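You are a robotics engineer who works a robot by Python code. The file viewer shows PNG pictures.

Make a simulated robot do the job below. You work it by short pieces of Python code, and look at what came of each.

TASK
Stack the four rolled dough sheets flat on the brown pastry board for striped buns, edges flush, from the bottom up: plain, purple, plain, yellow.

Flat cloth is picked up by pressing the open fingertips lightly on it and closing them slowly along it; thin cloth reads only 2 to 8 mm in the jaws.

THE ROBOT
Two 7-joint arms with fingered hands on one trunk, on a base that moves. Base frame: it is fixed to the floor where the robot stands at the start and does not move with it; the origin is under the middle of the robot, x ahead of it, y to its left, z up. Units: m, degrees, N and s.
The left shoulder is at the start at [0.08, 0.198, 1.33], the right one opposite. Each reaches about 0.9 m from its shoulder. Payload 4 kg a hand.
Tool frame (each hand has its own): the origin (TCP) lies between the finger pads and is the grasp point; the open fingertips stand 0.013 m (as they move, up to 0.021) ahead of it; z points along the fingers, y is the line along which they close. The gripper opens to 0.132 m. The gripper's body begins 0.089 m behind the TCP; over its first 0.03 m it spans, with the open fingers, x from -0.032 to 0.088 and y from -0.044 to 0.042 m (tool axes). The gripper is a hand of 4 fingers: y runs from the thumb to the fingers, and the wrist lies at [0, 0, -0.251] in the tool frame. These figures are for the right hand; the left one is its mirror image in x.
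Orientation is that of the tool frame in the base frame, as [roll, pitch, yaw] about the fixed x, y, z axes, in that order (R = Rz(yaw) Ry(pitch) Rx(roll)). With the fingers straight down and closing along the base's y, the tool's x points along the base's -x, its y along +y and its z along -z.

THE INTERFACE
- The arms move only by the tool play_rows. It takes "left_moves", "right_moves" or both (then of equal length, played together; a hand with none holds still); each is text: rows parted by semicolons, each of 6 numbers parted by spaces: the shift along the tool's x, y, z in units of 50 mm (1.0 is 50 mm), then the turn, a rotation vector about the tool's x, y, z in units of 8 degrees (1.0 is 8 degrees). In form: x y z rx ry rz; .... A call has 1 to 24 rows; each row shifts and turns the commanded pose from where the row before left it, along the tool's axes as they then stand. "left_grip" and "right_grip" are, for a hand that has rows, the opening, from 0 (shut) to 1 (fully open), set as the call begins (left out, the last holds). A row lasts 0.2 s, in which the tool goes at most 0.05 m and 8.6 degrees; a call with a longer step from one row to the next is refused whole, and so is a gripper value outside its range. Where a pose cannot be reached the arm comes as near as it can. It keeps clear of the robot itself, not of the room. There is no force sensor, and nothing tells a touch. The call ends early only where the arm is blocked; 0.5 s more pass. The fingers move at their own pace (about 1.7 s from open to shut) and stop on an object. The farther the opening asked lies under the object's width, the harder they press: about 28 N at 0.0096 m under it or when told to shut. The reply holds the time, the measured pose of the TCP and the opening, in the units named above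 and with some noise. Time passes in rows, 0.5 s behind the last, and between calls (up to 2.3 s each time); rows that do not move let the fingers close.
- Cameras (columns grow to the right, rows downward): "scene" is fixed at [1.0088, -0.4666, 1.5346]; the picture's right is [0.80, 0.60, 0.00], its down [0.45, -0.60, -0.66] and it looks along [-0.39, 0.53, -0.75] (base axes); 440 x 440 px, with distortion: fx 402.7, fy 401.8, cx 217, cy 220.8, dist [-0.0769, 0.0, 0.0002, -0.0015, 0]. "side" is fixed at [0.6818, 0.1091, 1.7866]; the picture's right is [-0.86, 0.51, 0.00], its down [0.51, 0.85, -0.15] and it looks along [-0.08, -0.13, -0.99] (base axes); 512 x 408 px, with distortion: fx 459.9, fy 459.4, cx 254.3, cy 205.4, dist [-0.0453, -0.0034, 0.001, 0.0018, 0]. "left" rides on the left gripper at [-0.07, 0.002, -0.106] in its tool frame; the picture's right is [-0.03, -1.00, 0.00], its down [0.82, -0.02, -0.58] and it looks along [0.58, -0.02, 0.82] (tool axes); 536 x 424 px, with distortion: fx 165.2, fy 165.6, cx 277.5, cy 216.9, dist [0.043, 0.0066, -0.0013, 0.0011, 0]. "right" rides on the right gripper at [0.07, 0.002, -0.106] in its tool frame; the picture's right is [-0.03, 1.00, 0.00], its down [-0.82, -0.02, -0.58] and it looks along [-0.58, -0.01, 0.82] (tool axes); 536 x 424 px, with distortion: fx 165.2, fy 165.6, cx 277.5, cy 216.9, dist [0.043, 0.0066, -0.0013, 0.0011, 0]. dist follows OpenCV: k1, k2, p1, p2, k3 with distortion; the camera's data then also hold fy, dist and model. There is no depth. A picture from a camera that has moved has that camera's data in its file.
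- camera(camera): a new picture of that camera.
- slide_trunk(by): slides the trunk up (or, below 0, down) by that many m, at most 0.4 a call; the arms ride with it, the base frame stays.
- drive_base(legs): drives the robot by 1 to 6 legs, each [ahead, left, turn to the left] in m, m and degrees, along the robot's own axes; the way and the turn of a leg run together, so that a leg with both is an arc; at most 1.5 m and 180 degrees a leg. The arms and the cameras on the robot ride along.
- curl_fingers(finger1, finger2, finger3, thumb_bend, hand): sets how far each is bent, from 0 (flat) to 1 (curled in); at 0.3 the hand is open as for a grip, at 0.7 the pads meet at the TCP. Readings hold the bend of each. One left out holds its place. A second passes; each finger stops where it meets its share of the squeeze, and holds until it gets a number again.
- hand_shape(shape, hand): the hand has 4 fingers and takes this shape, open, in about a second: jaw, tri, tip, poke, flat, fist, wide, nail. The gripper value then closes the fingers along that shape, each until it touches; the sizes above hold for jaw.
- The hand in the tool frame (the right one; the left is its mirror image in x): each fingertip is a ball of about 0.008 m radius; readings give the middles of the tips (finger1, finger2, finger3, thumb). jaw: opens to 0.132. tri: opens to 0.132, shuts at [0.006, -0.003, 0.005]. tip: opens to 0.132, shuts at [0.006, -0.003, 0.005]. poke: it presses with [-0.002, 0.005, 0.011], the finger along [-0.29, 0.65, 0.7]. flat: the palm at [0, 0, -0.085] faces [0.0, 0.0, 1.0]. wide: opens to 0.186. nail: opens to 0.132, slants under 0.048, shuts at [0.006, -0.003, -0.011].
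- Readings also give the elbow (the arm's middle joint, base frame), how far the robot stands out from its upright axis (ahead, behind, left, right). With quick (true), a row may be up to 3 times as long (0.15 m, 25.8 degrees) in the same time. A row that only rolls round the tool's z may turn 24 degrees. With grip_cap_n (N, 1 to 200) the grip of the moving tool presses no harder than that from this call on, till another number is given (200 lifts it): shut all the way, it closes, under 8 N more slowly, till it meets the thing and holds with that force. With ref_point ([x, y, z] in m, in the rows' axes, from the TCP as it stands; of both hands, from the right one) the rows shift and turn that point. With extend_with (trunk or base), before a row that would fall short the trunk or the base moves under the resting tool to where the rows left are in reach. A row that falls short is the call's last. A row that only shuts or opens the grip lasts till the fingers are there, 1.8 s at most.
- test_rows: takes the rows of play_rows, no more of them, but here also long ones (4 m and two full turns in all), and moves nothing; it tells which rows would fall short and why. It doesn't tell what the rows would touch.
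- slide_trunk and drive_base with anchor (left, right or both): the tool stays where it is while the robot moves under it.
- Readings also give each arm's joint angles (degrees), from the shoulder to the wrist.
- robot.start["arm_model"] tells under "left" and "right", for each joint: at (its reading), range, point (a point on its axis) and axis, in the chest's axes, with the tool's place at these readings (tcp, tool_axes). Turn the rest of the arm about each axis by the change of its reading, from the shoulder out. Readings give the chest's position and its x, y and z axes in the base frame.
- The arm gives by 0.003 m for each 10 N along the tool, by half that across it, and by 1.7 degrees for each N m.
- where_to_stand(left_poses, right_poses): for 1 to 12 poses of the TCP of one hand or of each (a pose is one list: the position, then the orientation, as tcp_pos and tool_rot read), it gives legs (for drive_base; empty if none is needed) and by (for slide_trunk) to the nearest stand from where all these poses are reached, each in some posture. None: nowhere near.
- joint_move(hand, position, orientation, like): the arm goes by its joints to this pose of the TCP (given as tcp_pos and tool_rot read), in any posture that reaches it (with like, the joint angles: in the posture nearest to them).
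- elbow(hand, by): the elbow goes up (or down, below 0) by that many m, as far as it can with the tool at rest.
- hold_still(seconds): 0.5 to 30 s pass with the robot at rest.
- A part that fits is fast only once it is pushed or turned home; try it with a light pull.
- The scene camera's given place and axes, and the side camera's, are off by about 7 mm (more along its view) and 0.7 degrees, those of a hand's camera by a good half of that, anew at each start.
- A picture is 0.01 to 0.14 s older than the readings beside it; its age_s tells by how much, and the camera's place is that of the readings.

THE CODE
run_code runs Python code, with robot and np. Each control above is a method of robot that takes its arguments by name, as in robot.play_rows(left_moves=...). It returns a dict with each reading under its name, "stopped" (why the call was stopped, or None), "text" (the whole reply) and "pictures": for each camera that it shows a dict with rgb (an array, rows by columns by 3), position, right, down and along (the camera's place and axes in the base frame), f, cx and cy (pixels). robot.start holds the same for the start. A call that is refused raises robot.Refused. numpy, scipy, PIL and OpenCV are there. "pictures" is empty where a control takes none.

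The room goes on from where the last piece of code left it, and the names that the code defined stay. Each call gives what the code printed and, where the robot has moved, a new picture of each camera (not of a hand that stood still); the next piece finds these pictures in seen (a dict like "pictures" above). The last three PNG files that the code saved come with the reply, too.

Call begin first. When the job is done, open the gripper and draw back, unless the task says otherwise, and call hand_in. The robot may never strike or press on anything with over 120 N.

Request:
begin()

```text
The code runs in /workdir/runs/start0.
t: 0.0
left_tcp_pos: [0.3492, 0.1692, 0.9784]
left_tool_rot: [179.9, 0.0, 179.9]
left_grip_width: 0.1318
left_shape: jaw
left_bend: [0.3, 0.3, 0.3, 0.3]
left_fingertips: [[-0.0182, 0.0734, 0.0052], [0.0172, 0.0742, 0.0049], [0.0179, -0.074, 0.005], [-0.0181, -0.0736, 0.0052]]
left_joint angles: [-6.0, -59.8, 94.5, 81.7, 111.4, 157.8, -152.6]
left_elbow: [0.0604, 0.2016, 1.1309]
right_tcp_pos: [0.354, -0.1596, 0.9731]
right_tool_rot: [-179.9, 0.0, -180.0]
right_grip_width: 0.1319
right_shape: jaw
right_bend: [0.3, 0.3, 0.3, 0.3]
right_fingertips: [[0.0181, 0.074, 0.0049], [-0.0174, 0.0743, 0.0054], [-0.0179, -0.0739, 0.005], [0.0181, -0.0738, 0.0048]]
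right_joint angles: [-7.9, -53.9, 88.6, 83.3, 105.8, 163.9, 23.7]
right_elbow: [0.0691, -0.2008, 1.1158]
trunk travel left (down, up): [-0.74, 0.1]
robot x, y, heading: [-0.0042, -0.0001, 0.1]
stands out: [0.444, 0.275, 0.275, 0.275]
chest position: [0.0006, -0.0002, 1.3303]
chest axes: [[1.0, 0.0, -0.0007], [0.0, 1.0, 0.0], [0.0007, 0.0, 1.0]]
at 0 s; pictures: scene, right, left, side
```

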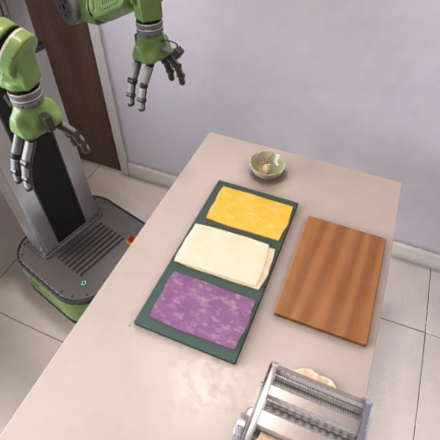

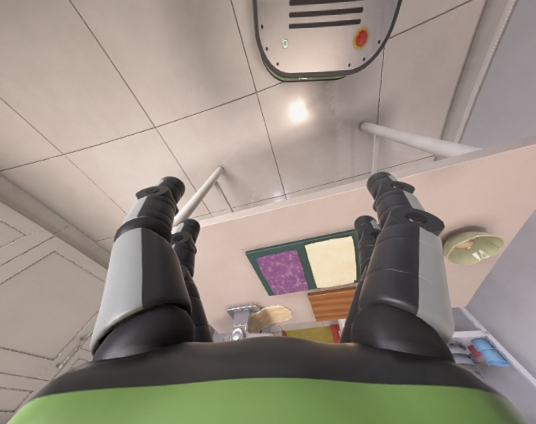

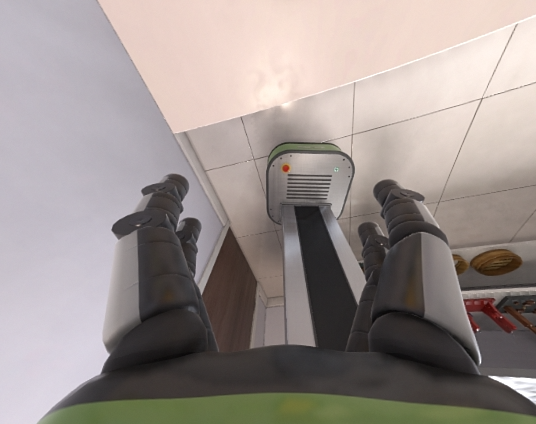

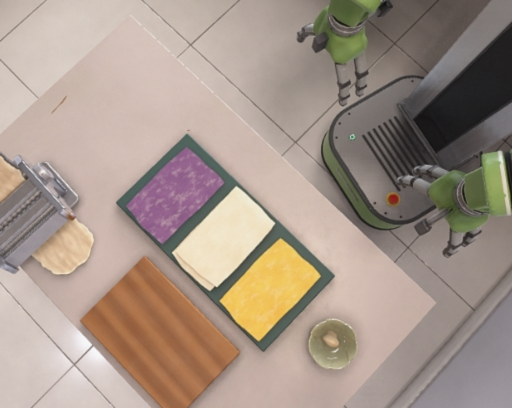

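```python
from PIL import Image
import cv2, json
s=robot.start
print(s.keys())
for k,p in s['pictures'].items():
    print(k,{a:(b if a!='rgb' else b.shape) for a,b in p.items()})
print(s['arm_model'])
def save(p,name,box=None,sc=3):
    im=Image.fromarray(np.asarray(p['rgb']).astype(np.uint8))
    if box: im=im.crop(box)
    im=im.resize((int(im.width*sc),int(im.height*sc)),Image.BICUBIC); im.save(name)
save(s['pictures']['scene'],'a.png',(110,140,410,400),4)
save(s['pictures']['side'],'b.png',(60,110,380,408),4)
```

```text
dict_keys(['stopped', 'text', 't', 'left_tcp_pos', 'left_tool_rot', 'left_grip_width', 'left_shape', 'left_bend', 'left_fingertips', 'left_joint angles', 'left_elbow', 'right_tcp_pos', 'right_tool_rot', 'right_grip_width', 'right_shape', 'right_bend', 'right_fingertips', 'right_joint angles', 'right_elbow', 'trunk travel left (down, up)', 'robot x, y, heading', 'stands out', 'chest position', 'chest axes', 'pictures', 'arm_model'])
scene {'position': array([ 1.0088, -0.4666,  1.5346]), 'right': array([0.8015, 0.598 , 0.    ]), 'down': array([ 0.4493, -0.6023, -0.6598]), 'along': array([-0.3946,  0.5288, -0.7514]), 'f': 402.7, 'cx': 217.0, 'cy': 220.8, 'fy': 401.8, 'dist': array([-0.0769,  0.    ,  0.0002, -0.0015,  0.    ]), 'model': 'radial', 'age_s': 0.039, 'rgb': (440, 440, 3)}
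right {'position': array([ 0.2843, -0.1581,  1.0794]), 'right': array([ 2.550e-02,  9.997e-01, -3.000e-04]), 'down': array([ 0.8163, -0.0208,  0.5772]), 'along': array([ 0.577 , -0.0149, -0.8166]), 'f': 165.2, 'cx': 277.5, 'cy': 216.9, 'fy': 165.6, 'dist': array([ 0.043 ,  0.0066, -0.0013,  0.0011,  0.    ]), 'model': 'radial', 'age_s': 0.047, 'rgb': (424, 536, 3)}
left {'position': array([0.4195, 0.1721, 1.0869]), 'right': array([ 0.0251, -0.9997, -0.0013]), 'down': array([-0.8165, -0.0213,  0.5769]), 'along': array([-0.5768, -0.0134, -0.8168]), 'f': 165.2, 'cx': 277.5, 'cy': 216.9, 'fy': 165.6, 'dist': array([ 0.043 ,  0.0066, -0.0013,  0.0011,  0.    ]), 'model': 'radial', 'age_s': 0.047, 'rgb': (424, 536, 3)}
side {'position': array([0.6818, 0.1091, 1.7866]), 'right': array([-0.8577,  0.5142,  0.    ]), 'down': array([ 0.5086,  0.8484, -0.147 ]), 'along': array([-0.0756, -0.1261, -0.9891]), 'f': 459.9, 'cx': 254.3, 'cy': 205.4, 'fy': 459.4, 'dist': array([-0.0453, -0.0034,  0.001 ,  0.0018,  0.    ]), 'model': 'radial', 'age_s': 0.035, 'rgb': (408, 512, 3)}
{'left': {'at': [-6.01, -59.76, 94.52, 81.66, 111.39, 157.76, -152.62], 'range': [[-107.0, 107.0], [-66.0, 124.0], [-26.0, 95.0], [2.0, 147.0], [-164.0, 164.0], [-164.0, 164.0], [-172.0, 172.0]], 'point': [[0.0789, 0.1975, 0.1002], [0.079, 0.1975, 0.0002], [-0.0652, 0.2127, -0.0845], [0.0595, 0.1996, -0.2018], [0.1624, 0.1888, -0.1906], [0.3472, 0.1693, -0.0982], [0.3473, 0.1694, -0.1682]], 'axis': [[-0.0007, 0.0, 1.0], [-0.1046, -0.9945, -0.0001], [-0.1046, -0.9945, -0.0001], [-0.1046, -0.9945, -0.0001], [-0.8904, 0.0937, -0.4455], [-0.7695, 0.3984, 0.4991], [-0.0019, -0.001, 1.0]], 'slides': [False, False, False, False, False, False, False], 'tcp': [0.3477, 0.1696, -0.3495], 'tool_axes': [[-1.0, 0.0009, -0.0019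], [0.0009, 1.0, 0.001], [0.0019, 0.001, -1.0]]}, 'right': {'at': [-7.91, -53.87, 88.62, 83.3, 105.82, 163.87, 23.74], 'range': [[-107.0, 107.0], [-66.0, 124.0], [-26.0, 95.0], [2.0, 147.0], [-164.0, 164.0], [-164.0, 164.0], [-172.0, 172.0]], 'point': [[0.0789, -0.1975, 0.1002], [0.079, -0.1975, 0.0002], [-0.0553, -0.2162, -0.0989], [0.069, -0.199, -0.2163], [0.1711, -0.1848, -0.2021], [0.3524, -0.1596, -0.1044], [0.3524, -0.1596, -0.1744]], 'axis': [[0.0007, 0.0, -1.0], [0.1376, -0.9905, 0.0001], [0.1376, -0.9905, 0.0001], [0.1376, -0.9905, 0.0001], [0.8738, 0.1215, 0.4709], [0.7931, 0.3486, -0.4995], [0.0008, 0.0001, -1.0]], 'slides': [False, False, False, False, False, False, False], 'tcp': [0.3526, -0.1595, -0.3558], 'tool_axes': [[-1.0, 0.0, -0.0008], [0.0, 1.0, 0.0001], [0.0008, 0.0001, -1.0]]}}
at 0 s; pictures: a.png, b.png
```

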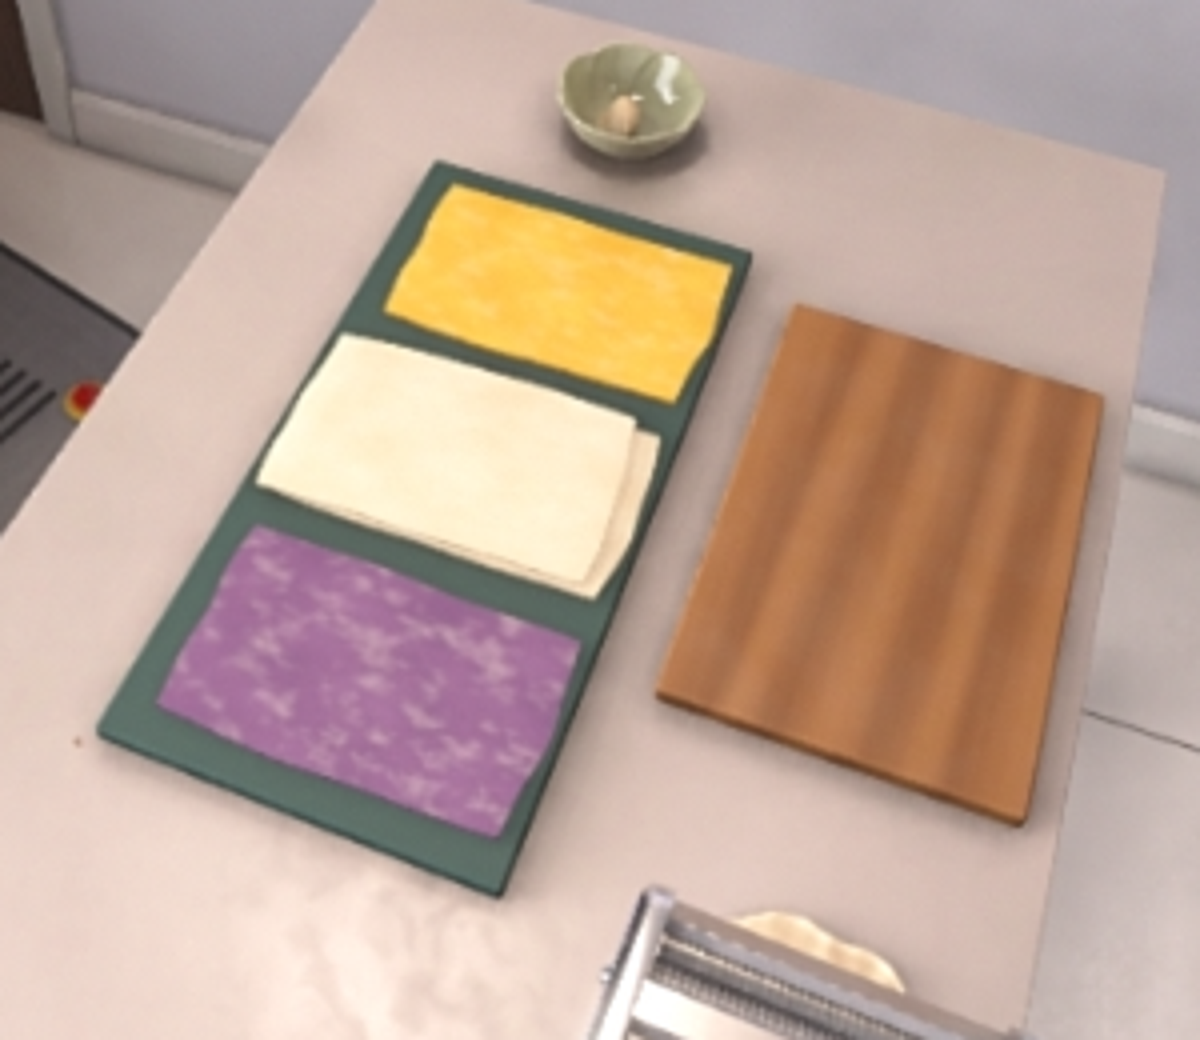

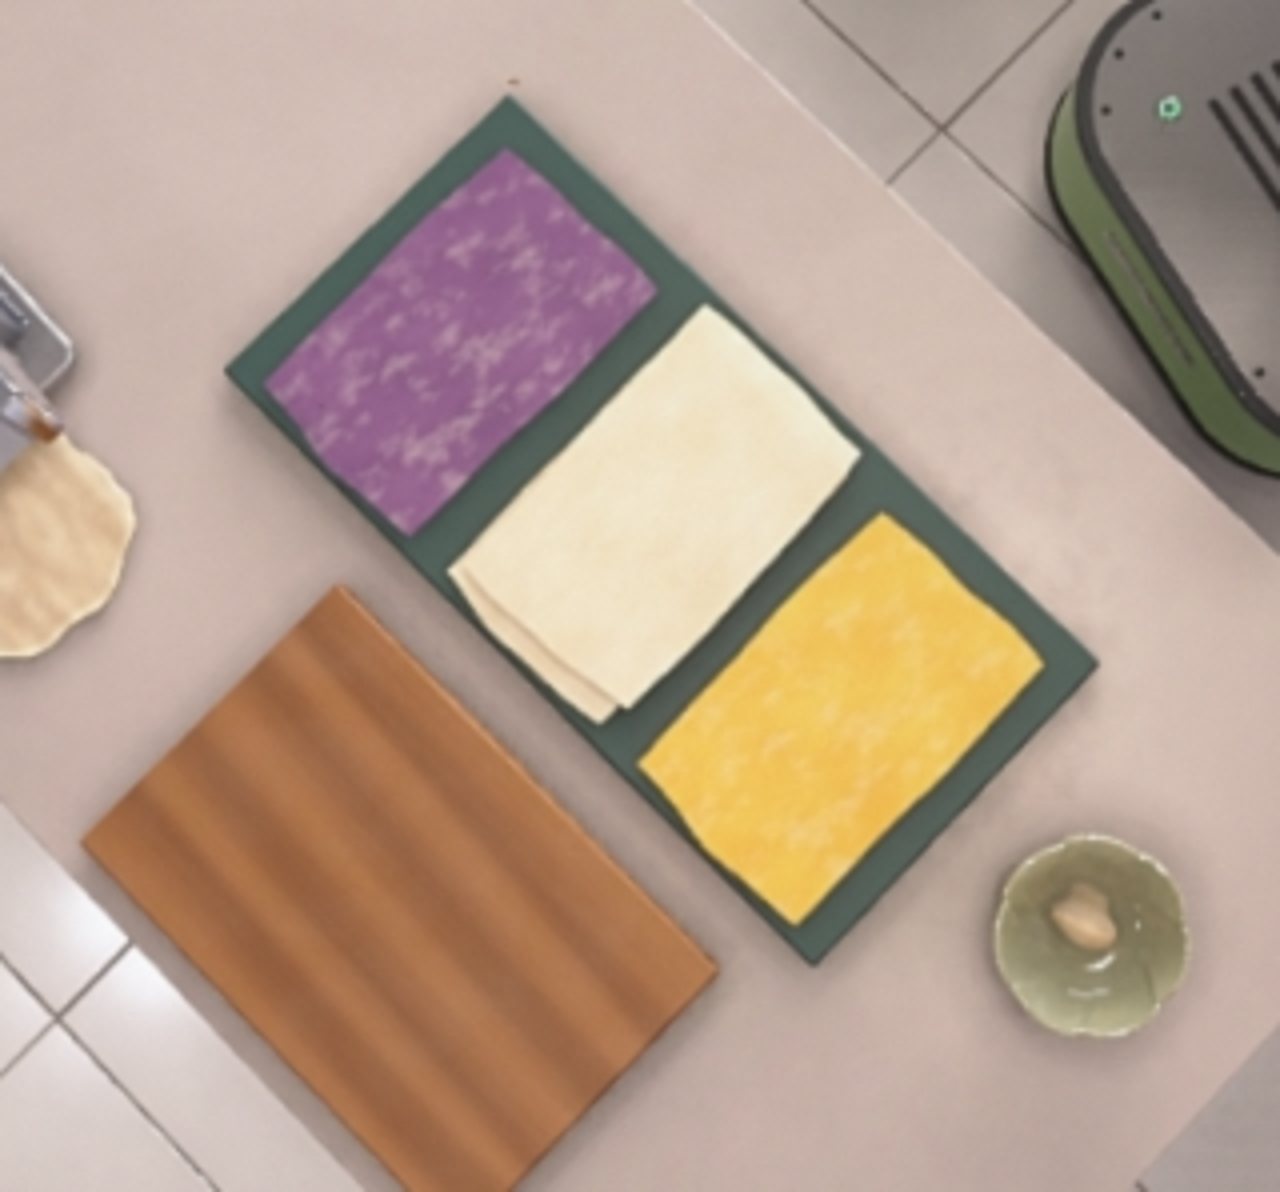

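```python
def Kd(p):
    return np.array([[p['f'],0,p['cx']],[0,p['fy'],p['cy']],[0,0,1.]]),np.array(p['dist'],float)
def Rc(p): return np.stack([p['right'],p['down'],p['along']],1)
def ray(p,uv):
    K,d=Kd(p)
    n=cv2.undistortPointsIter(np.array(uv,float).reshape(-1,1,2),K,d,None,None,(cv2.TERM_CRITERIA_COUNT|cv2.TERM_CRITERIA_EPS,100,1e-10)).reshape(-1,2)
    r=np.c_[n,np.ones(len(n))]@Rc(p).T
    r/=np.linalg.norm(r,axis=1)[:,None]
    return r if np.ndim(uv)>1 else r[0]
def proj(p,X):
    K,d=Kd(p); X=np.array(X,float)
    Xc=(X.reshape(-1,3)-p['position'])@Rc(p)
    uv=cv2.projectPoints(Xc,np.zeros(3),np.zeros(3),K,d)[0].reshape(-1,2)
    return uv if X.ndim>1 else uv[0]
def onz(p,uv,z):
    r=ray(p,uv); t=(z-p['position'][2])/r[...,2]
    return p['position']+r*(t[...,None] if np.ndim(uv)>1 else t)
def tri(obs):
    A=np.zeros((3,3));b=np.zeros(3)
    for p,uv in obs:
        r=ray(p,uv);M=np.eye(3)-np.outer(r,r);A+=M;b+=M@p['position']
    X=np.linalg.solve(A,b)
    return X,[np.linalg.norm(np.cross(X-p['position'],ray(p,uv))) for p,uv in obs]
np.set_printoptions(precision=4,suppress=True,linewidth=160)
S0=s['pictures']
A=lambda u,v:(110+u/4-.5+.125,140+v/4-.5+.125)
B=lambda u,v:(60+u/4-.5+.125,110+v/4-.5+.125)
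pts={'trayNR':(A(98,730),B(509,95)),'trayFR':(A(502,888),B(226,371)),'trayFL':(A(752,252),B(815,964)),'trayNL':(A(438,160),B(1099,663)),
'purNR':(A(158,704),B(508,147)),'purFR':(A(498,838),B(264,385)),'purFL':(A(581,641),B(410,537)),'purNL':(A(256,526),B(658,291)),
'plNR':(A(256,484),B(706,304)),'plFR':(A(586,583),B(462,562)),'plFL':(A(637,417),B(626,707)),'plNL':(A(343,334),B(861,453)),
'p2FR':(A(594,599),B(448,570)),'p2FL':(A(660,435),B(601,723)),
'yeNR':(A(385,309),B(883,512)),'yeFR':(A(676,402),B(638,765)),'yeFL':(A(732,266),B(796,925)),'yeNL':(A(453,184),B(1044,664)),
'bNR':(A(657,692),B(340,583)),'bFR':(A(1026,818),B(82,842)),'bNL':(A(799,304),B(718,968)),
'crumb':(A(78,741),B(513,81)),'tabNL':((210.5,132),(436,302))}
P0={}
for k,(a,b) in pts.items():
    X,e=tri([(S0['scene'],a),(S0['side'],b)]);P0[k]=X;print(k,X,np.round(e,4))
```

```text
trayNR [ 0.6434 -0.2512  0.7657] [0.0092 0.0092]
trayFR [ 0.8607 -0.1931  0.7628] [0.0091 0.0091]
trayFL [0.744  0.2568 0.767 ] [0.0064 0.0064]
trayNL [0.5281 0.1987 0.7721] [0.0067 0.0067]
purNR [ 0.6596 -0.2226  0.7699] [0.0086 0.0086]
purFR [ 0.8451 -0.1742  0.7661] [0.0094 0.0094]
purFL [ 0.8161 -0.0563  0.7676] [0.0088 0.0088]
purNL [ 0.6279 -0.1059  0.7703] [0.0092 0.0092]
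plNR [ 0.6091 -0.0848  0.7721] [0.0086 0.0086]
plFR [ 0.7986 -0.0279  0.7735] [0.0074 0.0074]
plFL [0.7603 0.0864 0.7763] [0.0076 0.0076]
plNL [0.5789 0.0327 0.7759] [0.008 0.008]
p2FR [ 0.8071 -0.0296  0.767 ] [0.0087 0.0087]
p2FL [0.7768 0.0868 0.771 ] [0.0075 0.0075]
yeNR [0.5854 0.0668 0.7731] [0.0079 0.0079]
yeFR [0.7709 0.1164 0.7684] [0.0078 0.0078]
yeFL [0.7417 0.2333 0.7718] [0.0067 0.0067]
yeNL [0.5537 0.1828 0.7759] [0.0078 0.0078]
bNR [ 0.8638 -0.0547  0.7604] [0.0082 0.0082]
bFR [ 1.0557 -0.0033  0.7588] [0.0082 0.0082]
bNL [0.7907 0.2323 0.7682] [0.0052 0.0052]
crumb [ 0.6367 -0.26    0.759 ] [0.0097 0.0097]
tabNL [0.3685 0.3649 0.7658] [0.0046 0.0046]
at 0 s; pictures: none, as the robot has not moved
```

```python
th=np.radians(14.5)
eu=np.array([np.cos(th),np.sin(th),0]);ev=np.array([-np.sin(th),np.cos(th),0]);ez=np.array([0,0,1.])
RT=np.stack([eu,ev,ez],1)
def T(X): return np.array(X)@RT
def W(u): return np.array(u,float)@RT.T
for k in P0: print(k,T(P0[k]))
for uv in [(220,168),(362,125),(233,210),(377,170)]:
    print(uv,T(onz(S0['right'],uv,0)))
save(S0['right'],'a.png',None,2.5); save(S0['left'],'b.png',None,2.5); save(S0['scene'],'c.png',(0,0,220,330),4)
poses=[list(W([0.6,-0.32,0.78]))+[180,0,-75.5],list(W([0.6,-0.02,0.78]))+[180,0,-75.5],list(W([0.92,-0.2,0.78]))+[180,0,-165.5],list(W([0.92,-0.2,1.0]))+[180,0,-165.5]]
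print(robot.where_to_stand(right_poses=[[float(x) for x in p] for p in poses])['text'])
```

```text
trayNR [ 0.5601 -0.4043  0.7657]
trayFR [ 0.7849 -0.4025  0.7628]
trayFL [0.7846 0.0623 0.767 ]
trayNL [0.561  0.0602 0.7721]
purNR [ 0.5829 -0.3807  0.7699]
purFR [ 0.7745 -0.3802  0.7661]
purFL [ 0.776  -0.2589  0.7676]
purNL [ 0.5814 -0.2597  0.7703]
plNR [ 0.5685 -0.2346  0.7721]
plFR [ 0.7662 -0.227   0.7735]
plFL [ 0.7578 -0.1068  0.7763]
plNL [ 0.5687 -0.1133  0.7759]
p2FR [ 0.774  -0.2307  0.767 ]
p2FL [ 0.7738 -0.1105  0.771 ]
yeNR [ 0.5834 -0.0819  0.7731]
yeFR [ 0.7755 -0.0803  0.7684]
yeFL [0.7764 0.0401 0.7718]
yeNL [0.5819 0.0384 0.7759]
bNR [ 0.8225 -0.2692  0.7604]
bFR [ 1.0213 -0.2675  0.7588]
bNL [0.8237 0.027  0.7682]
crumb [ 0.5513 -0.4112  0.759 ]
tabNL [0.4482 0.261  0.7658]
(220, 168) [ 0.4881 -0.69    0.    ]
(362, 125) [0.4922 0.197  0.    ]
(233, 210) [ 0.8116 -0.7482  0.    ]
(377, 170) [0.788 0.295 0.   ]
legs: [[0.45, 0.0, 0.0]]
by: 0.0
at 0 s; pictures: scene, side, a.png, b.png, c.png
```

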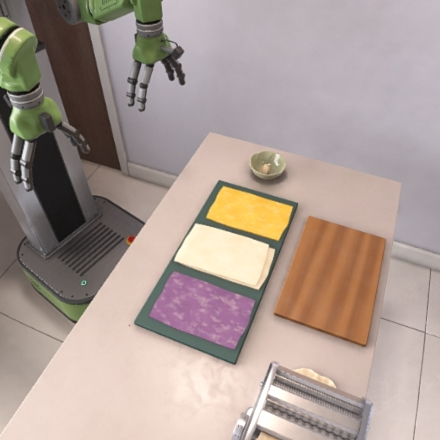

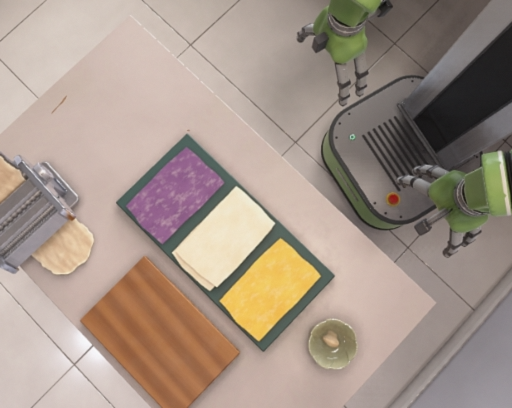

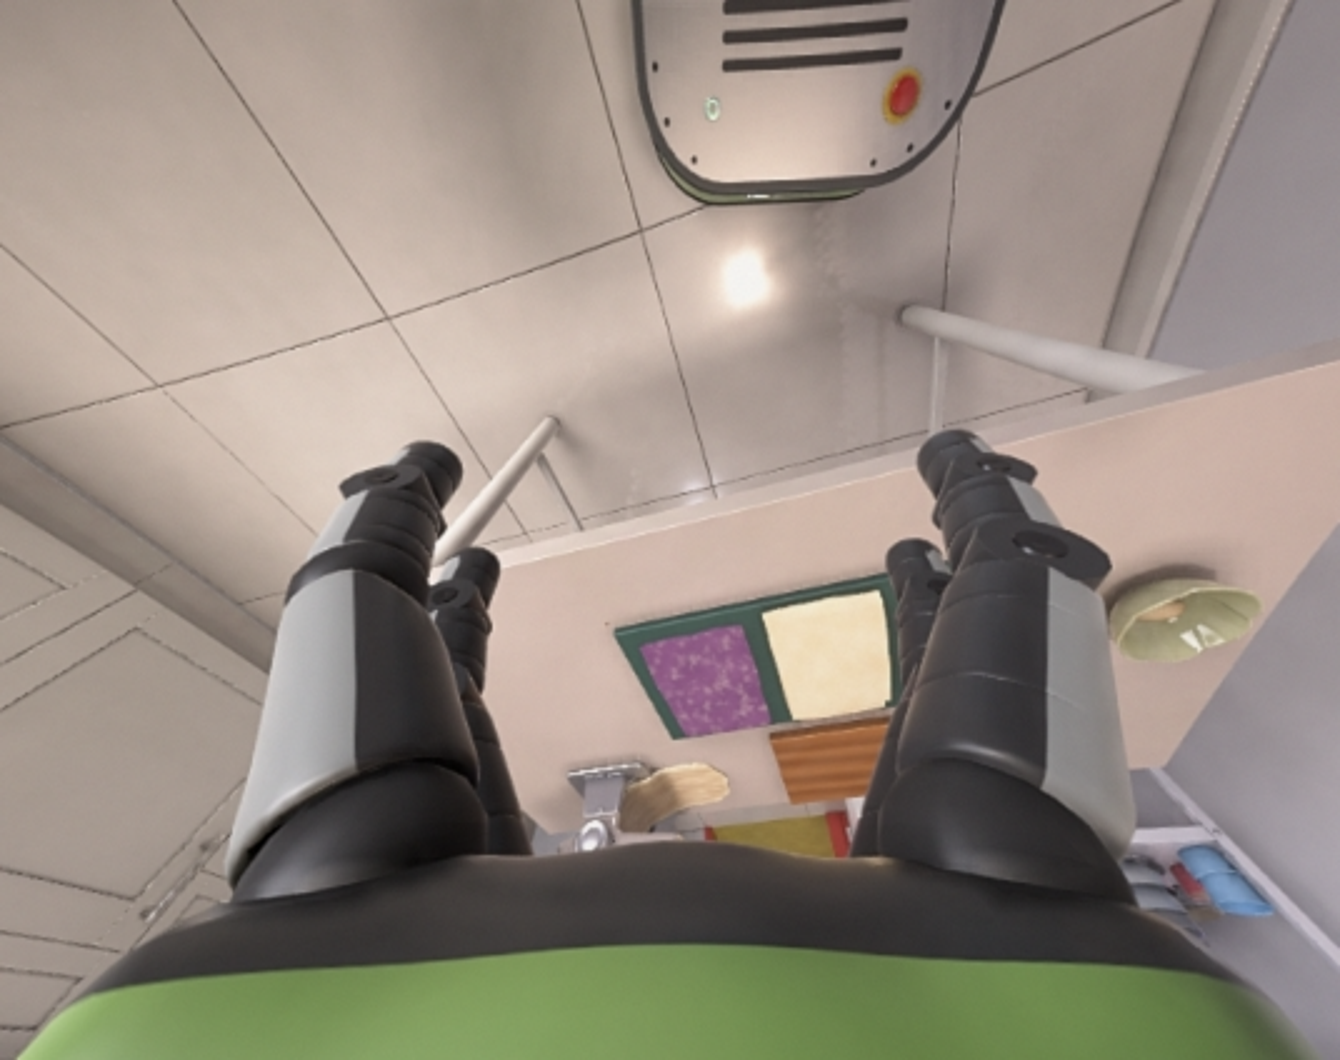

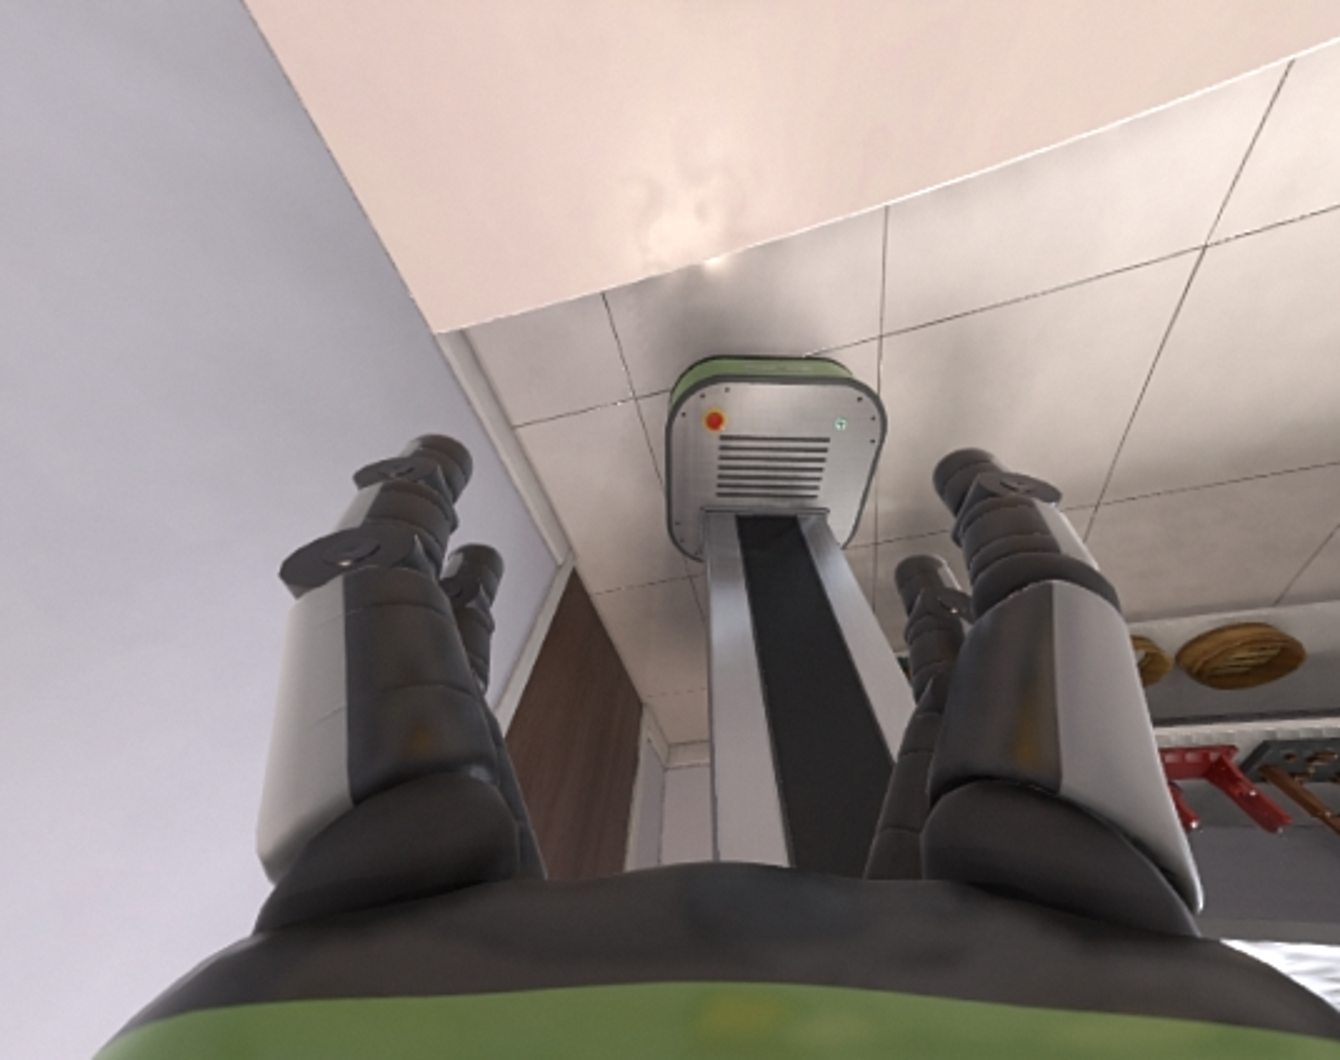

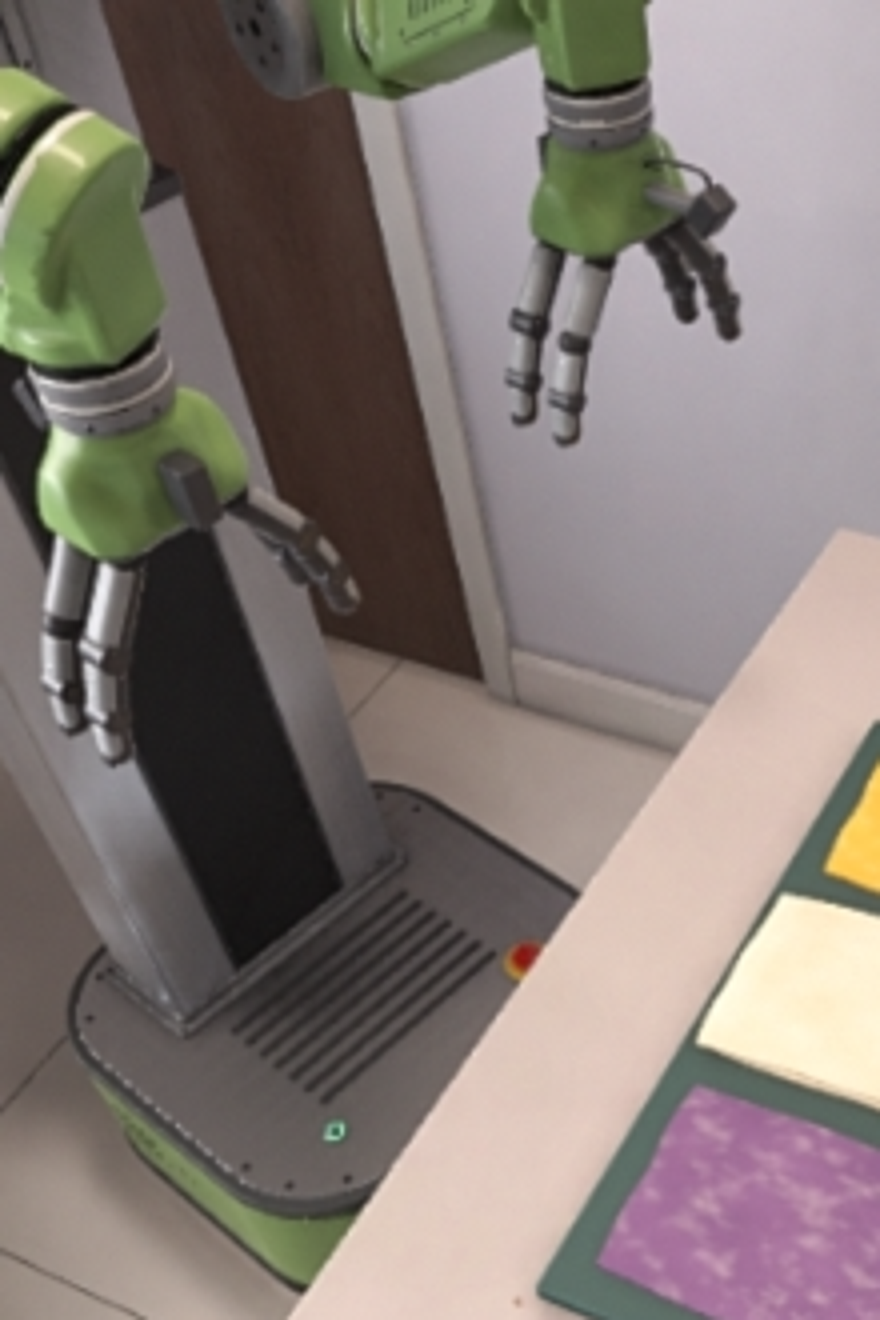

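```python
from scipy.spatial.transform import Rotation as Rot
r=robot.drive_base(legs=[[0.045,-0.165,0],[0,0,14.4]])
print(r['text'])
```

```text
t: 2.4
left_tcp_pos: [0.3398, 0.0875, 0.9803]
left_tool_rot: [180.0, 0.0, -165.7]
left_grip_width: 0.1318
left_shape: jaw
left_bend: [0.3, 0.3, 0.3, 0.3]
left_fingertips: [[-0.0182, 0.0734, 0.0052], [0.0172, 0.0742, 0.0049], [0.0179, -0.074, 0.005], [-0.0181, -0.0736, 0.0052]]
left_joint angles: [-5.9, -59.8, 94.7, 81.6, 111.4, 157.8, -152.7]
left_elbow: [0.0505, 0.0458, 1.1279]
right_tcp_pos: [0.4263, -0.2299, 0.9742]
right_tool_rot: [-179.9, -0.1, -165.7]
right_grip_width: 0.1319
right_shape: jaw
right_bend: [0.3, 0.3, 0.3, 0.3]
right_fingertips: [[0.0181, 0.074, 0.0049], [-0.0174, 0.0743, 0.0054], [-0.0179, -0.0739, 0.005], [0.0181, -0.0738, 0.0048]]
right_joint angles: [-8.0, -53.8, 88.7, 83.1, 105.8, 163.9, 23.7]
right_elbow: [0.1633, -0.3381, 1.114]
trunk travel left (down, up): [-0.74, 0.1]
robot x, y, heading: [0.0438, -0.1641, 14.0]
stands out: [0.444, 0.275, 0.275, 0.275]
chest position: [0.0454, -0.1618, 1.3298]
chest axes: [[0.9691, 0.2469, -0.0006], [-0.2469, 0.9691, -0.0009], [0.0004, 0.0011, 1.0]]
at 2 s; pictures: scene, right, left, side
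```

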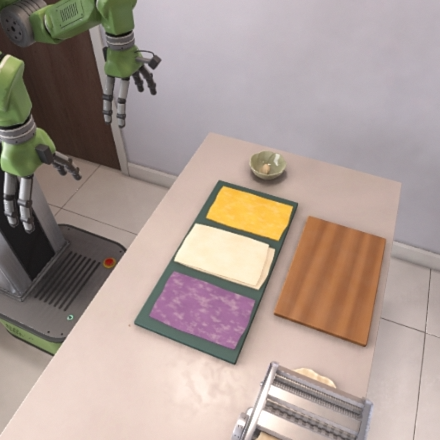

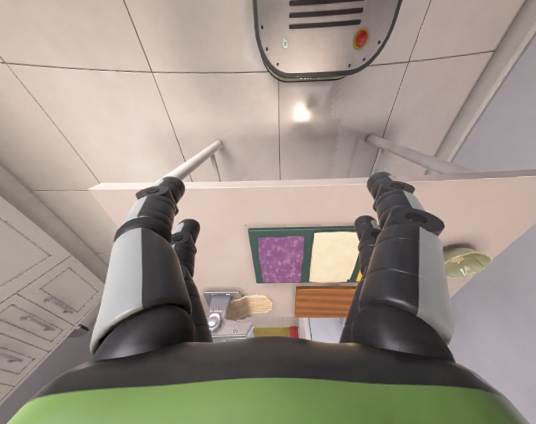

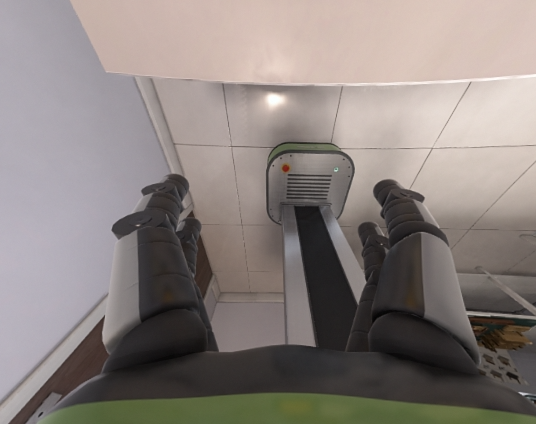

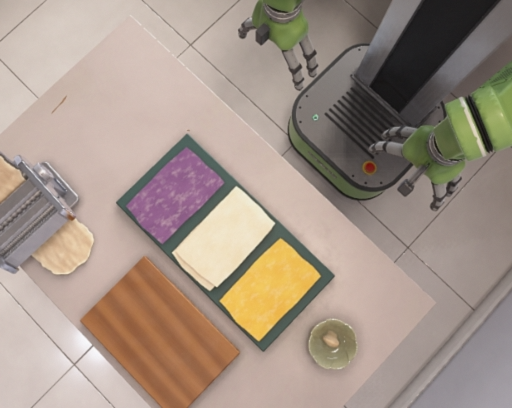

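```python
import time,pickle
def cam(name,n=1):
    ps=[robot.camera(camera=name)['pictures'][name] for _ in range(n)]
    p=dict(ps[-1]); p['rgb']=np.mean([np.asarray(q['rgb'],float) for q in ps],0)
    for k in ['position','right','down','along']:
        p[k]=np.mean([q[k] for q in ps],0)
    return p
t0=time.time()
REF={k:cam(k,4) for k in ['scene','side']}
print(time.time()-t0)
AM=s['arm_model']
def fk(h,q):
    m=AM[h]; p=np.array(m['tcp']); R=np.array(m['tool_axes']).T
    for i in range(6,-1,-1):
        a=np.array(m['axis'][i]);a=a/np.linalg.norm(a);c=np.array(m['point'][i])
        Q=Rot.from_rotvec(a*np.radians(q[i]-m['at'][i])).as_matrix()
        p=c+Q@(p-c);R=Q@R
    return p,R
from scipy.optimize import least_squares
def ik(h,p,R,q0):
    rg=np.array(AM[h]['range'])
    def f(q):
        pp,RR=fk(h,q)
        return np.r_[(pp-p)*1000,Rot.from_matrix(RR@R.T).as_rotvec()*300,(q-q0)*0.003]
    o=least_squares(f,np.clip(q0,rg[:,0]+3,rg[:,1]-3),bounds=(rg[:,0]+2,rg[:,1]-2))
    return o.x,np.linalg.norm(o.fun[:6])
def Rdown(yaw): return Rot.from_euler('xyz',[180,0,yaw],degrees=True).as_matrix()
q0=np.array(AM['right']['at'])
for zc in [1.33,1.2]:
  for x in [0.2,0.25,0.3,0.45,0.55,0.6,0.65]:
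    for y in [-0.15,0.0,0.15]:
        q,e=ik('right',np.array([x,y,0.78-zc]),Rdown(180),q0)
        print(zc,x,y,np.round(q),round(e,1))
```

```text
7.249882936477661
1.33 0.2 -0.15 [-21. -64.  45. 106. 147. 105.  79.] 0.0
1.33 0.2 0.0 [-59. -46.  49.  90. 142. 115. 111.] 0.0
1.33 0.2 0.15 [-71. -17.  44.  68. 140. 118. 121.] 0.0
1.33 0.25 -0.15 [-16. -59.  52.  96. 145. 108.  71.] 0.0
1.33 0.25 0.0 [-49. -41.  50.  85. 141. 116. 101.] 0.0
1.33 0.25 0.15 [-64. -13.  43.  64. 141. 117. 115.] 0.0
1.33 0.3 -0.15 [-12. -50.  54.  88. 143. 112.  65.] 0.0
1.33 0.3 0.0 [-42. -34.  51.  78. 141. 117.  93.] 0.0
1.33 0.3 0.15 [-58.  -7.  41.  60. 142. 115. 109.] 0.0
1.33 0.45 -0.15 [ -7. -18.  49.  63. 142. 115.  59.] 0.0
1.33 0.45 0.0 [-28.  -6.  42.  56. 142. 114.  80.] 0.0
1.33 0.45 0.15 [-43.  20.  26.  41. 147. 105. 100.] 0.0
1.33 0.55 -0.15 [ -6.   9.  35.  46. 145. 109.  61.] 0.0
1.33 0.55 0.0 [-23.  21.  26.  39. 147. 105.  80.] 0.0
1.33 0.55 0.15 [-36.  63. -12.  19. 157.  81. 103.] 8.1
1.33 0.6 -0.15 [ -5.  26.  23.  36. 148. 102.  63.] 0.0
1.33 0.6 0.0 [-21.  42.   9.  28. 152.  94.  83.] 0.0
1.33 0.6 0.15 [-34.  64. -12.  19. 158.  78. 102.] 37.6
1.33 0.65 -0.15 [ -5.  58.  -7.  21. 155.  85.  70.] 0.0
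1.33 0.65 0.0 [-19.  63. -12.  19. 157.  80.  86.] 21.7
1.33 0.65 0.15 [-31.  65. -12.  19. 159.  75. 100.] 68.6
1.2 0.2 -0.15 [-21. -64.  46. 129. 123. 144.  54.] 0.0
1.2 0.2 0.0 [-59. -45.  55. 108. 108. 162.  76.] 0.0
1.2 0.2 0.15 [-71. -16.  51.  82. 108. 162.  88.] 0.0
1.2 0.25 -0.15 [-16. -61.  58. 115. 120. 147.  46.] 0.0
1.2 0.25 0.0 [-49. -41.  57. 101. 108. 162.  67.] 0.0
1.2 0.25 0.15 [-64. -11.  48.  80. 109. 161.  82.] 0.0
1.2 0.3 -0.15 [-12. -54.  64. 103. 118. 150.  40.] 0.0
1.2 0.3 0.0 [-42. -34.  59.  93. 109. 161.  61.] 0.0
1.2 0.3 0.15 [-58.  -7.  49.  73. 114. 155.  82.] 0.0
1.2 0.45 -0.15 [ -7. -22.  64.  70. 119. 149.  36.] 0.0
1.2 0.45 0.0 [-28.  -8.  55.  66. 119. 148.  58.] 0.0
1.2 0.45 0.15 [-43.  16.  40.  51. 128. 137.  81.] 0.0
1.2 0.55 -0.15 [ -6.   5.  50.  54. 126. 140.  42.] 0.0
1.2 0.55 0.0 [-23.  16.  41.  49. 129. 136.  62.] 0.0
1.2 0.55 0.15 [-36.  42.  20.  35. 139. 120.  86.] 0.0
1.2 0.6 -0.15 [ -5.  19.  40.  45. 131. 133.  47.] 0.0
1.2 0.6 0.0 [-21.  31.  30.  40. 135. 127.  66.] 0.0
1.2 0.6 0.15 [-34.  75. -12.  19. 150.  98.  94.] 1.2
1.2 0.65 -0.15 [ -5.  37.  26.  36. 138. 122.  52.] 0.0
1.2 0.65 0.0 [-19.  51.  12.  29. 143. 113.  72.] 0.0
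1.2 0.65 0.15 [-31.  75. -12.  19. 152.  94.  93.] 33.0
at 2 s; pictures: none, as the robot has not moved
```

```python
t0=time.time()
r=robot.drive_base(legs=[[0.2,0,0]])
print(r['stopped'],r['robot x, y, heading'])
C1={k:cam(k,2) for k in ['right','left']}
r=robot.drive_base(legs=[[0.16,0,0]])
print(r['text'],time.time()-t0)
```

```text
None [0.2353, -0.1188, 14.3]
t: 6.7
left_tcp_pos: [0.6909, 0.1749, 0.9797]
left_tool_rot: [180.0, -0.1, -165.9]
left_grip_width: 0.1318
left_shape: jaw
left_bend: [0.3, 0.3, 0.3, 0.3]
left_fingertips: [[-0.0182, 0.0734, 0.0052], [0.0172, 0.0742, 0.0049], [0.0179, -0.074, 0.005], [-0.0181, -0.0736, 0.0052]]
left_joint angles: [-6.0, -59.8, 94.7, 81.4, 111.3, 157.8, -152.7]
left_elbow: [0.4029, 0.1326, 1.1281]
right_tcp_pos: [0.7764, -0.1427, 0.9733]
right_tool_rot: [180.0, -0.2, -165.8]
right_grip_width: 0.1319
right_shape: jaw
right_bend: [0.3, 0.3, 0.3, 0.3]
right_fingertips: [[0.0181, 0.074, 0.0049], [-0.0174, 0.0743, 0.0054], [-0.0179, -0.0739, 0.005], [0.0181, -0.0738, 0.0048]]
right_joint angles: [-7.9, -53.8, 88.7, 83.1, 105.8, 163.9, 23.7]
right_elbow: [0.5106, -0.2488, 1.1172]
trunk travel left (down, up): [-0.74, 0.1]
robot x, y, heading: [0.3914, -0.0755, 13.9]
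stands out: [0.446, 0.275, 0.275, 0.275]
chest position: [0.3961, -0.0747, 1.3291]
chest axes: [[0.9696, 0.2446, -0.0022], [-0.2446, 0.9696, 0.0], [0.0022, 0.0006, 1.0]] 9.402724266052246
at 7 s; pictures: scene, right, left, side
```

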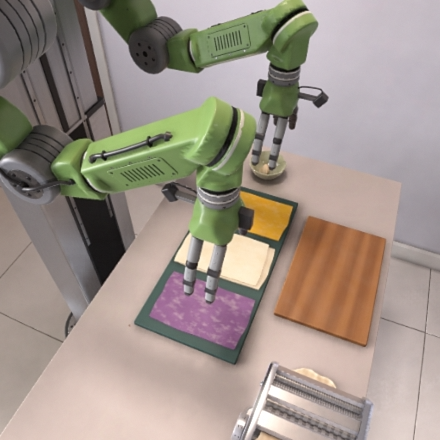

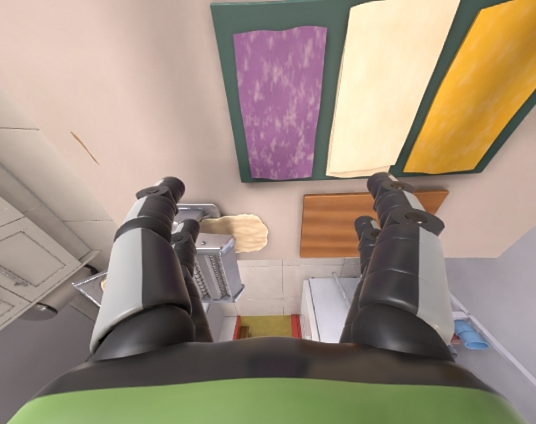

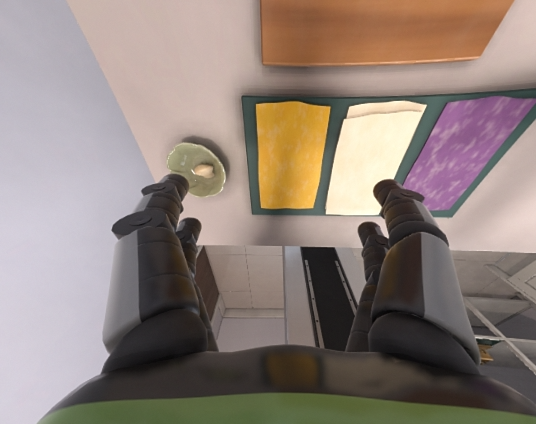

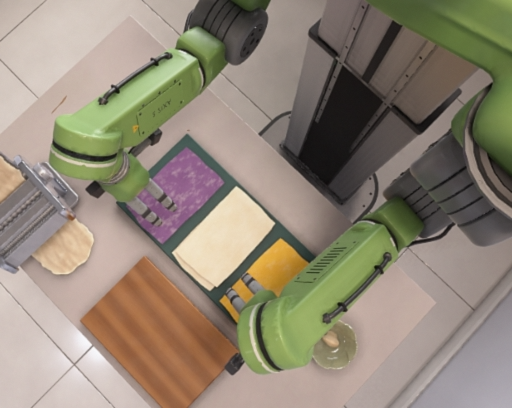

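```python
def eulR(e): return Rot.from_euler('xyz',e,degrees=True).as_matrix()
LAST=[r]
def meas(n=3,dt=0.5):
    rs=[robot.hold_still(seconds=dt) for _ in range(n)]
    LAST[0]=rs[-1]
    out={}
    for h in ['left','right']:
        out[h]=(np.mean([x[h+'_tcp_pos'] for x in rs],0),Rot.from_euler('xyz',[x[h+'_tool_rot'] for x in rs],degrees=True).mean().as_matrix())
    return out,rs
m,rs=meas(8)
print(np.array([x['right_tcp_pos']+x['right_tool_rot']+x['left_tcp_pos'] for x in rs]))
CMD={h:[m[h][0].copy(),m[h][1].copy()] for h in m}
def rows_for(h,poses):
    p,R=CMD[h]; out=[]
    for pp,RR in poses:
        d=R.T@(pp-p)/0.05; w=np.degrees(Rot.from_matrix(R.T@RR).as_rotvec())/8
        out.append(' '.join('%.5f'%x for x in np.r_[d,w])); p,R=pp,RR
    return out
def interp(a,b,n):
    (p0,R0),(p1,R1)=a,b
    w=Rot.from_matrix(R0.T@R1).as_rotvec()
    return [(p0+(p1-p0)*k/n,R0@Rot.from_rotvec(w*k/n).as_matrix()) for k in range(1,n+1)]
def nsteps(a,b,step,rstep):
    return max(1,int(np.ceil(max(np.linalg.norm(b[0]-a[0])/step,np.degrees(Rot.from_matrix(a[1].T@b[1]).magnitude())/rstep)-1e-6)))
def play(paths,grips=None,**kw):
    n=len(next(iter(paths.values()))); grips=grips or {}
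    for i in range(0,n,24):
        a=dict(kw)
        for h,ps in paths.items():
            a[h+'_moves']='; '.join(rows_for(h,ps[i:i+24]))
            if h in grips and grips[h] is not None and i==0: a[h+'_grip']=float(grips[h])
        r=robot.play_rows(**a); LAST[0]=r
        for h,ps in paths.items(): CMD[h]=[ps[i:i+24][-1][0].copy(),ps[i:i+24][-1][1].copy()]
        if r['stopped']:
            print('STOPPED',r['stopped'],r['text'][:300]); raise RuntimeError('stopped')
    return r
def Rt(yaw,tx=0,ty=0):
    # fingers down; yaw=0: tool y along +v (tool x along -u); tx, ty: lean about tool x, y
    return RT@Rdown(180+yaw)@Rot.from_rotvec(np.radians([tx,ty,0])).as_matrix()
def go(h,uvz=None,R=None,step=0.035,rstep=7,grip=None,**kw):
    tgt=(W(uvz) if uvz is not None else CMD[h][0].copy(),R if R is not None else CMD[h][1].copy())
    return play({h:interp(CMD[h],tgt,nsteps(CMD[h],tgt,step,rstep))},{h:grip},**kw)
def st(h,r=None):
    r=r or LAST[0]
    p=T(r[h+'_tcp_pos']);e=np.degrees(Rot.from_matrix(CMD[h][1].T@eulR(r[h+'_tool_rot'])).as_rotvec())
    print(h,'t',r['t'],'uvz',p,'err mm',np.round((p-T(CMD[h][0]))*1000,1),'rot err',np.round(e,1),'w',r[h+'_grip_width'],'q',np.round(r[h+'_joint angles']))
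st('left');st('right')
```

```text
[[   0.7747   -0.1431    0.9723  180.       -0.1    -165.8       0.6886    0.1751    0.9811]
 [   0.7745   -0.1431    0.9724  180.       -0.1    -165.8       0.6885    0.1751    0.9812]
 [   0.7747   -0.1431    0.9723  180.       -0.1    -165.8       0.6886    0.1752    0.9811]
 [   0.7747   -0.1431    0.9723  180.       -0.1    -165.8       0.6887    0.1752    0.9811]
 [   0.7747   -0.1431    0.9723  180.       -0.1    -165.8       0.6887    0.1752    0.9811]
 [   0.7747   -0.1431    0.9723  180.       -0.1    -165.8       0.6886    0.1752    0.9811]
 [   0.7747   -0.1431    0.9723  180.       -0.1    -165.8       0.6886    0.1752    0.9811]
 [   0.7747   -0.1431    0.9723  180.       -0.1    -165.8       0.6886    0.1752    0.9811]]
left t 10.8 uvz [ 0.7105 -0.0028  0.9811] err mm [-0.  0. -0.] rot err [-0. -0.  0.] w 0.1318 q [  -6.  -60.   95.   82.  111.  158. -153.]
right t 10.8 uvz [ 0.7142 -0.3325  0.9723] err mm [ 0. -0. -0.] rot err [-0. -0.  0.] w 0.1319 q [ -8. -54.  89.  83. 106. 164.  24.]
at 11 s; pictures: scene, side
```

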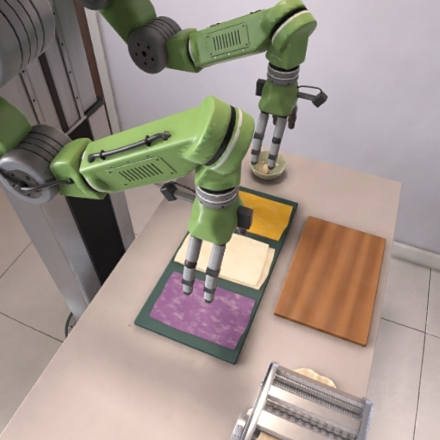

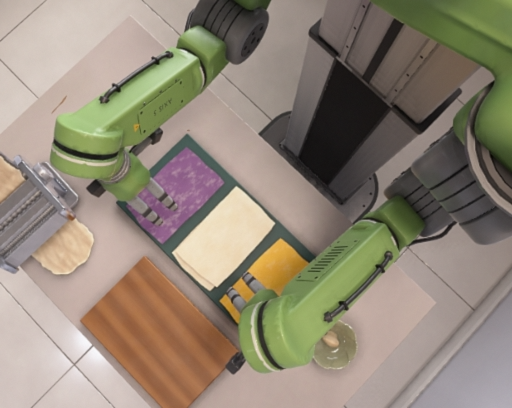

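```python
CAL=[]
def snap(h,n=2):
    robot.hold_still(seconds=0.5)
    p=cam(h,n); r=robot.hold_still(seconds=0.5); LAST[0]=r
    p['tcp']=np.array(r[h+'_tcp_pos']);p['R']=eulR(r[h+'_tool_rot']);p['hand']=h
    return p
CAL.append(snap('left'));CAL.append(snap('right'))
go('left',[0.62,0.17,1.0],Rt(0)); st('left'); CAL.append(snap('left'))
go('right',[0.80,-0.22,0.93],Rt(0)); st('right'); CAL.append(snap('right'))
go('right',[0.70,-0.20,0.90],Rt(90)); st('right'); CAL.append(snap('right'))
save(CAL[-2],'a.png',None,2);save(CAL[-1],'b.png',None,2)
```

```text
left t 13.6 uvz [0.6839 0.0491 0.9861] err mm [  63.9 -120.9  -13.9] rot err [ 0.1 -0.2  0.3] w 0.1318 q [   6.  -67.   94.   90.  108.  161. -168.]
right t 16.2 uvz [ 0.7996 -0.2211  0.9316] err mm [-0.4 -1.1  1.6] rot err [0.1 0.1 0.3] w 0.1319 q [-23. -21.  73.  61. 120. 148.  53.]
right t 20.3 uvz [ 0.7004 -0.1997  0.9016] err mm [0.4 0.3 1.6] rot err [ 0.1  0.1 -0. ] w 0.1319 q [-34. -47.  84.  69. 130. 134. -16.]
at 21 s; pictures: scene, right, left, side, a.png, b.png
```

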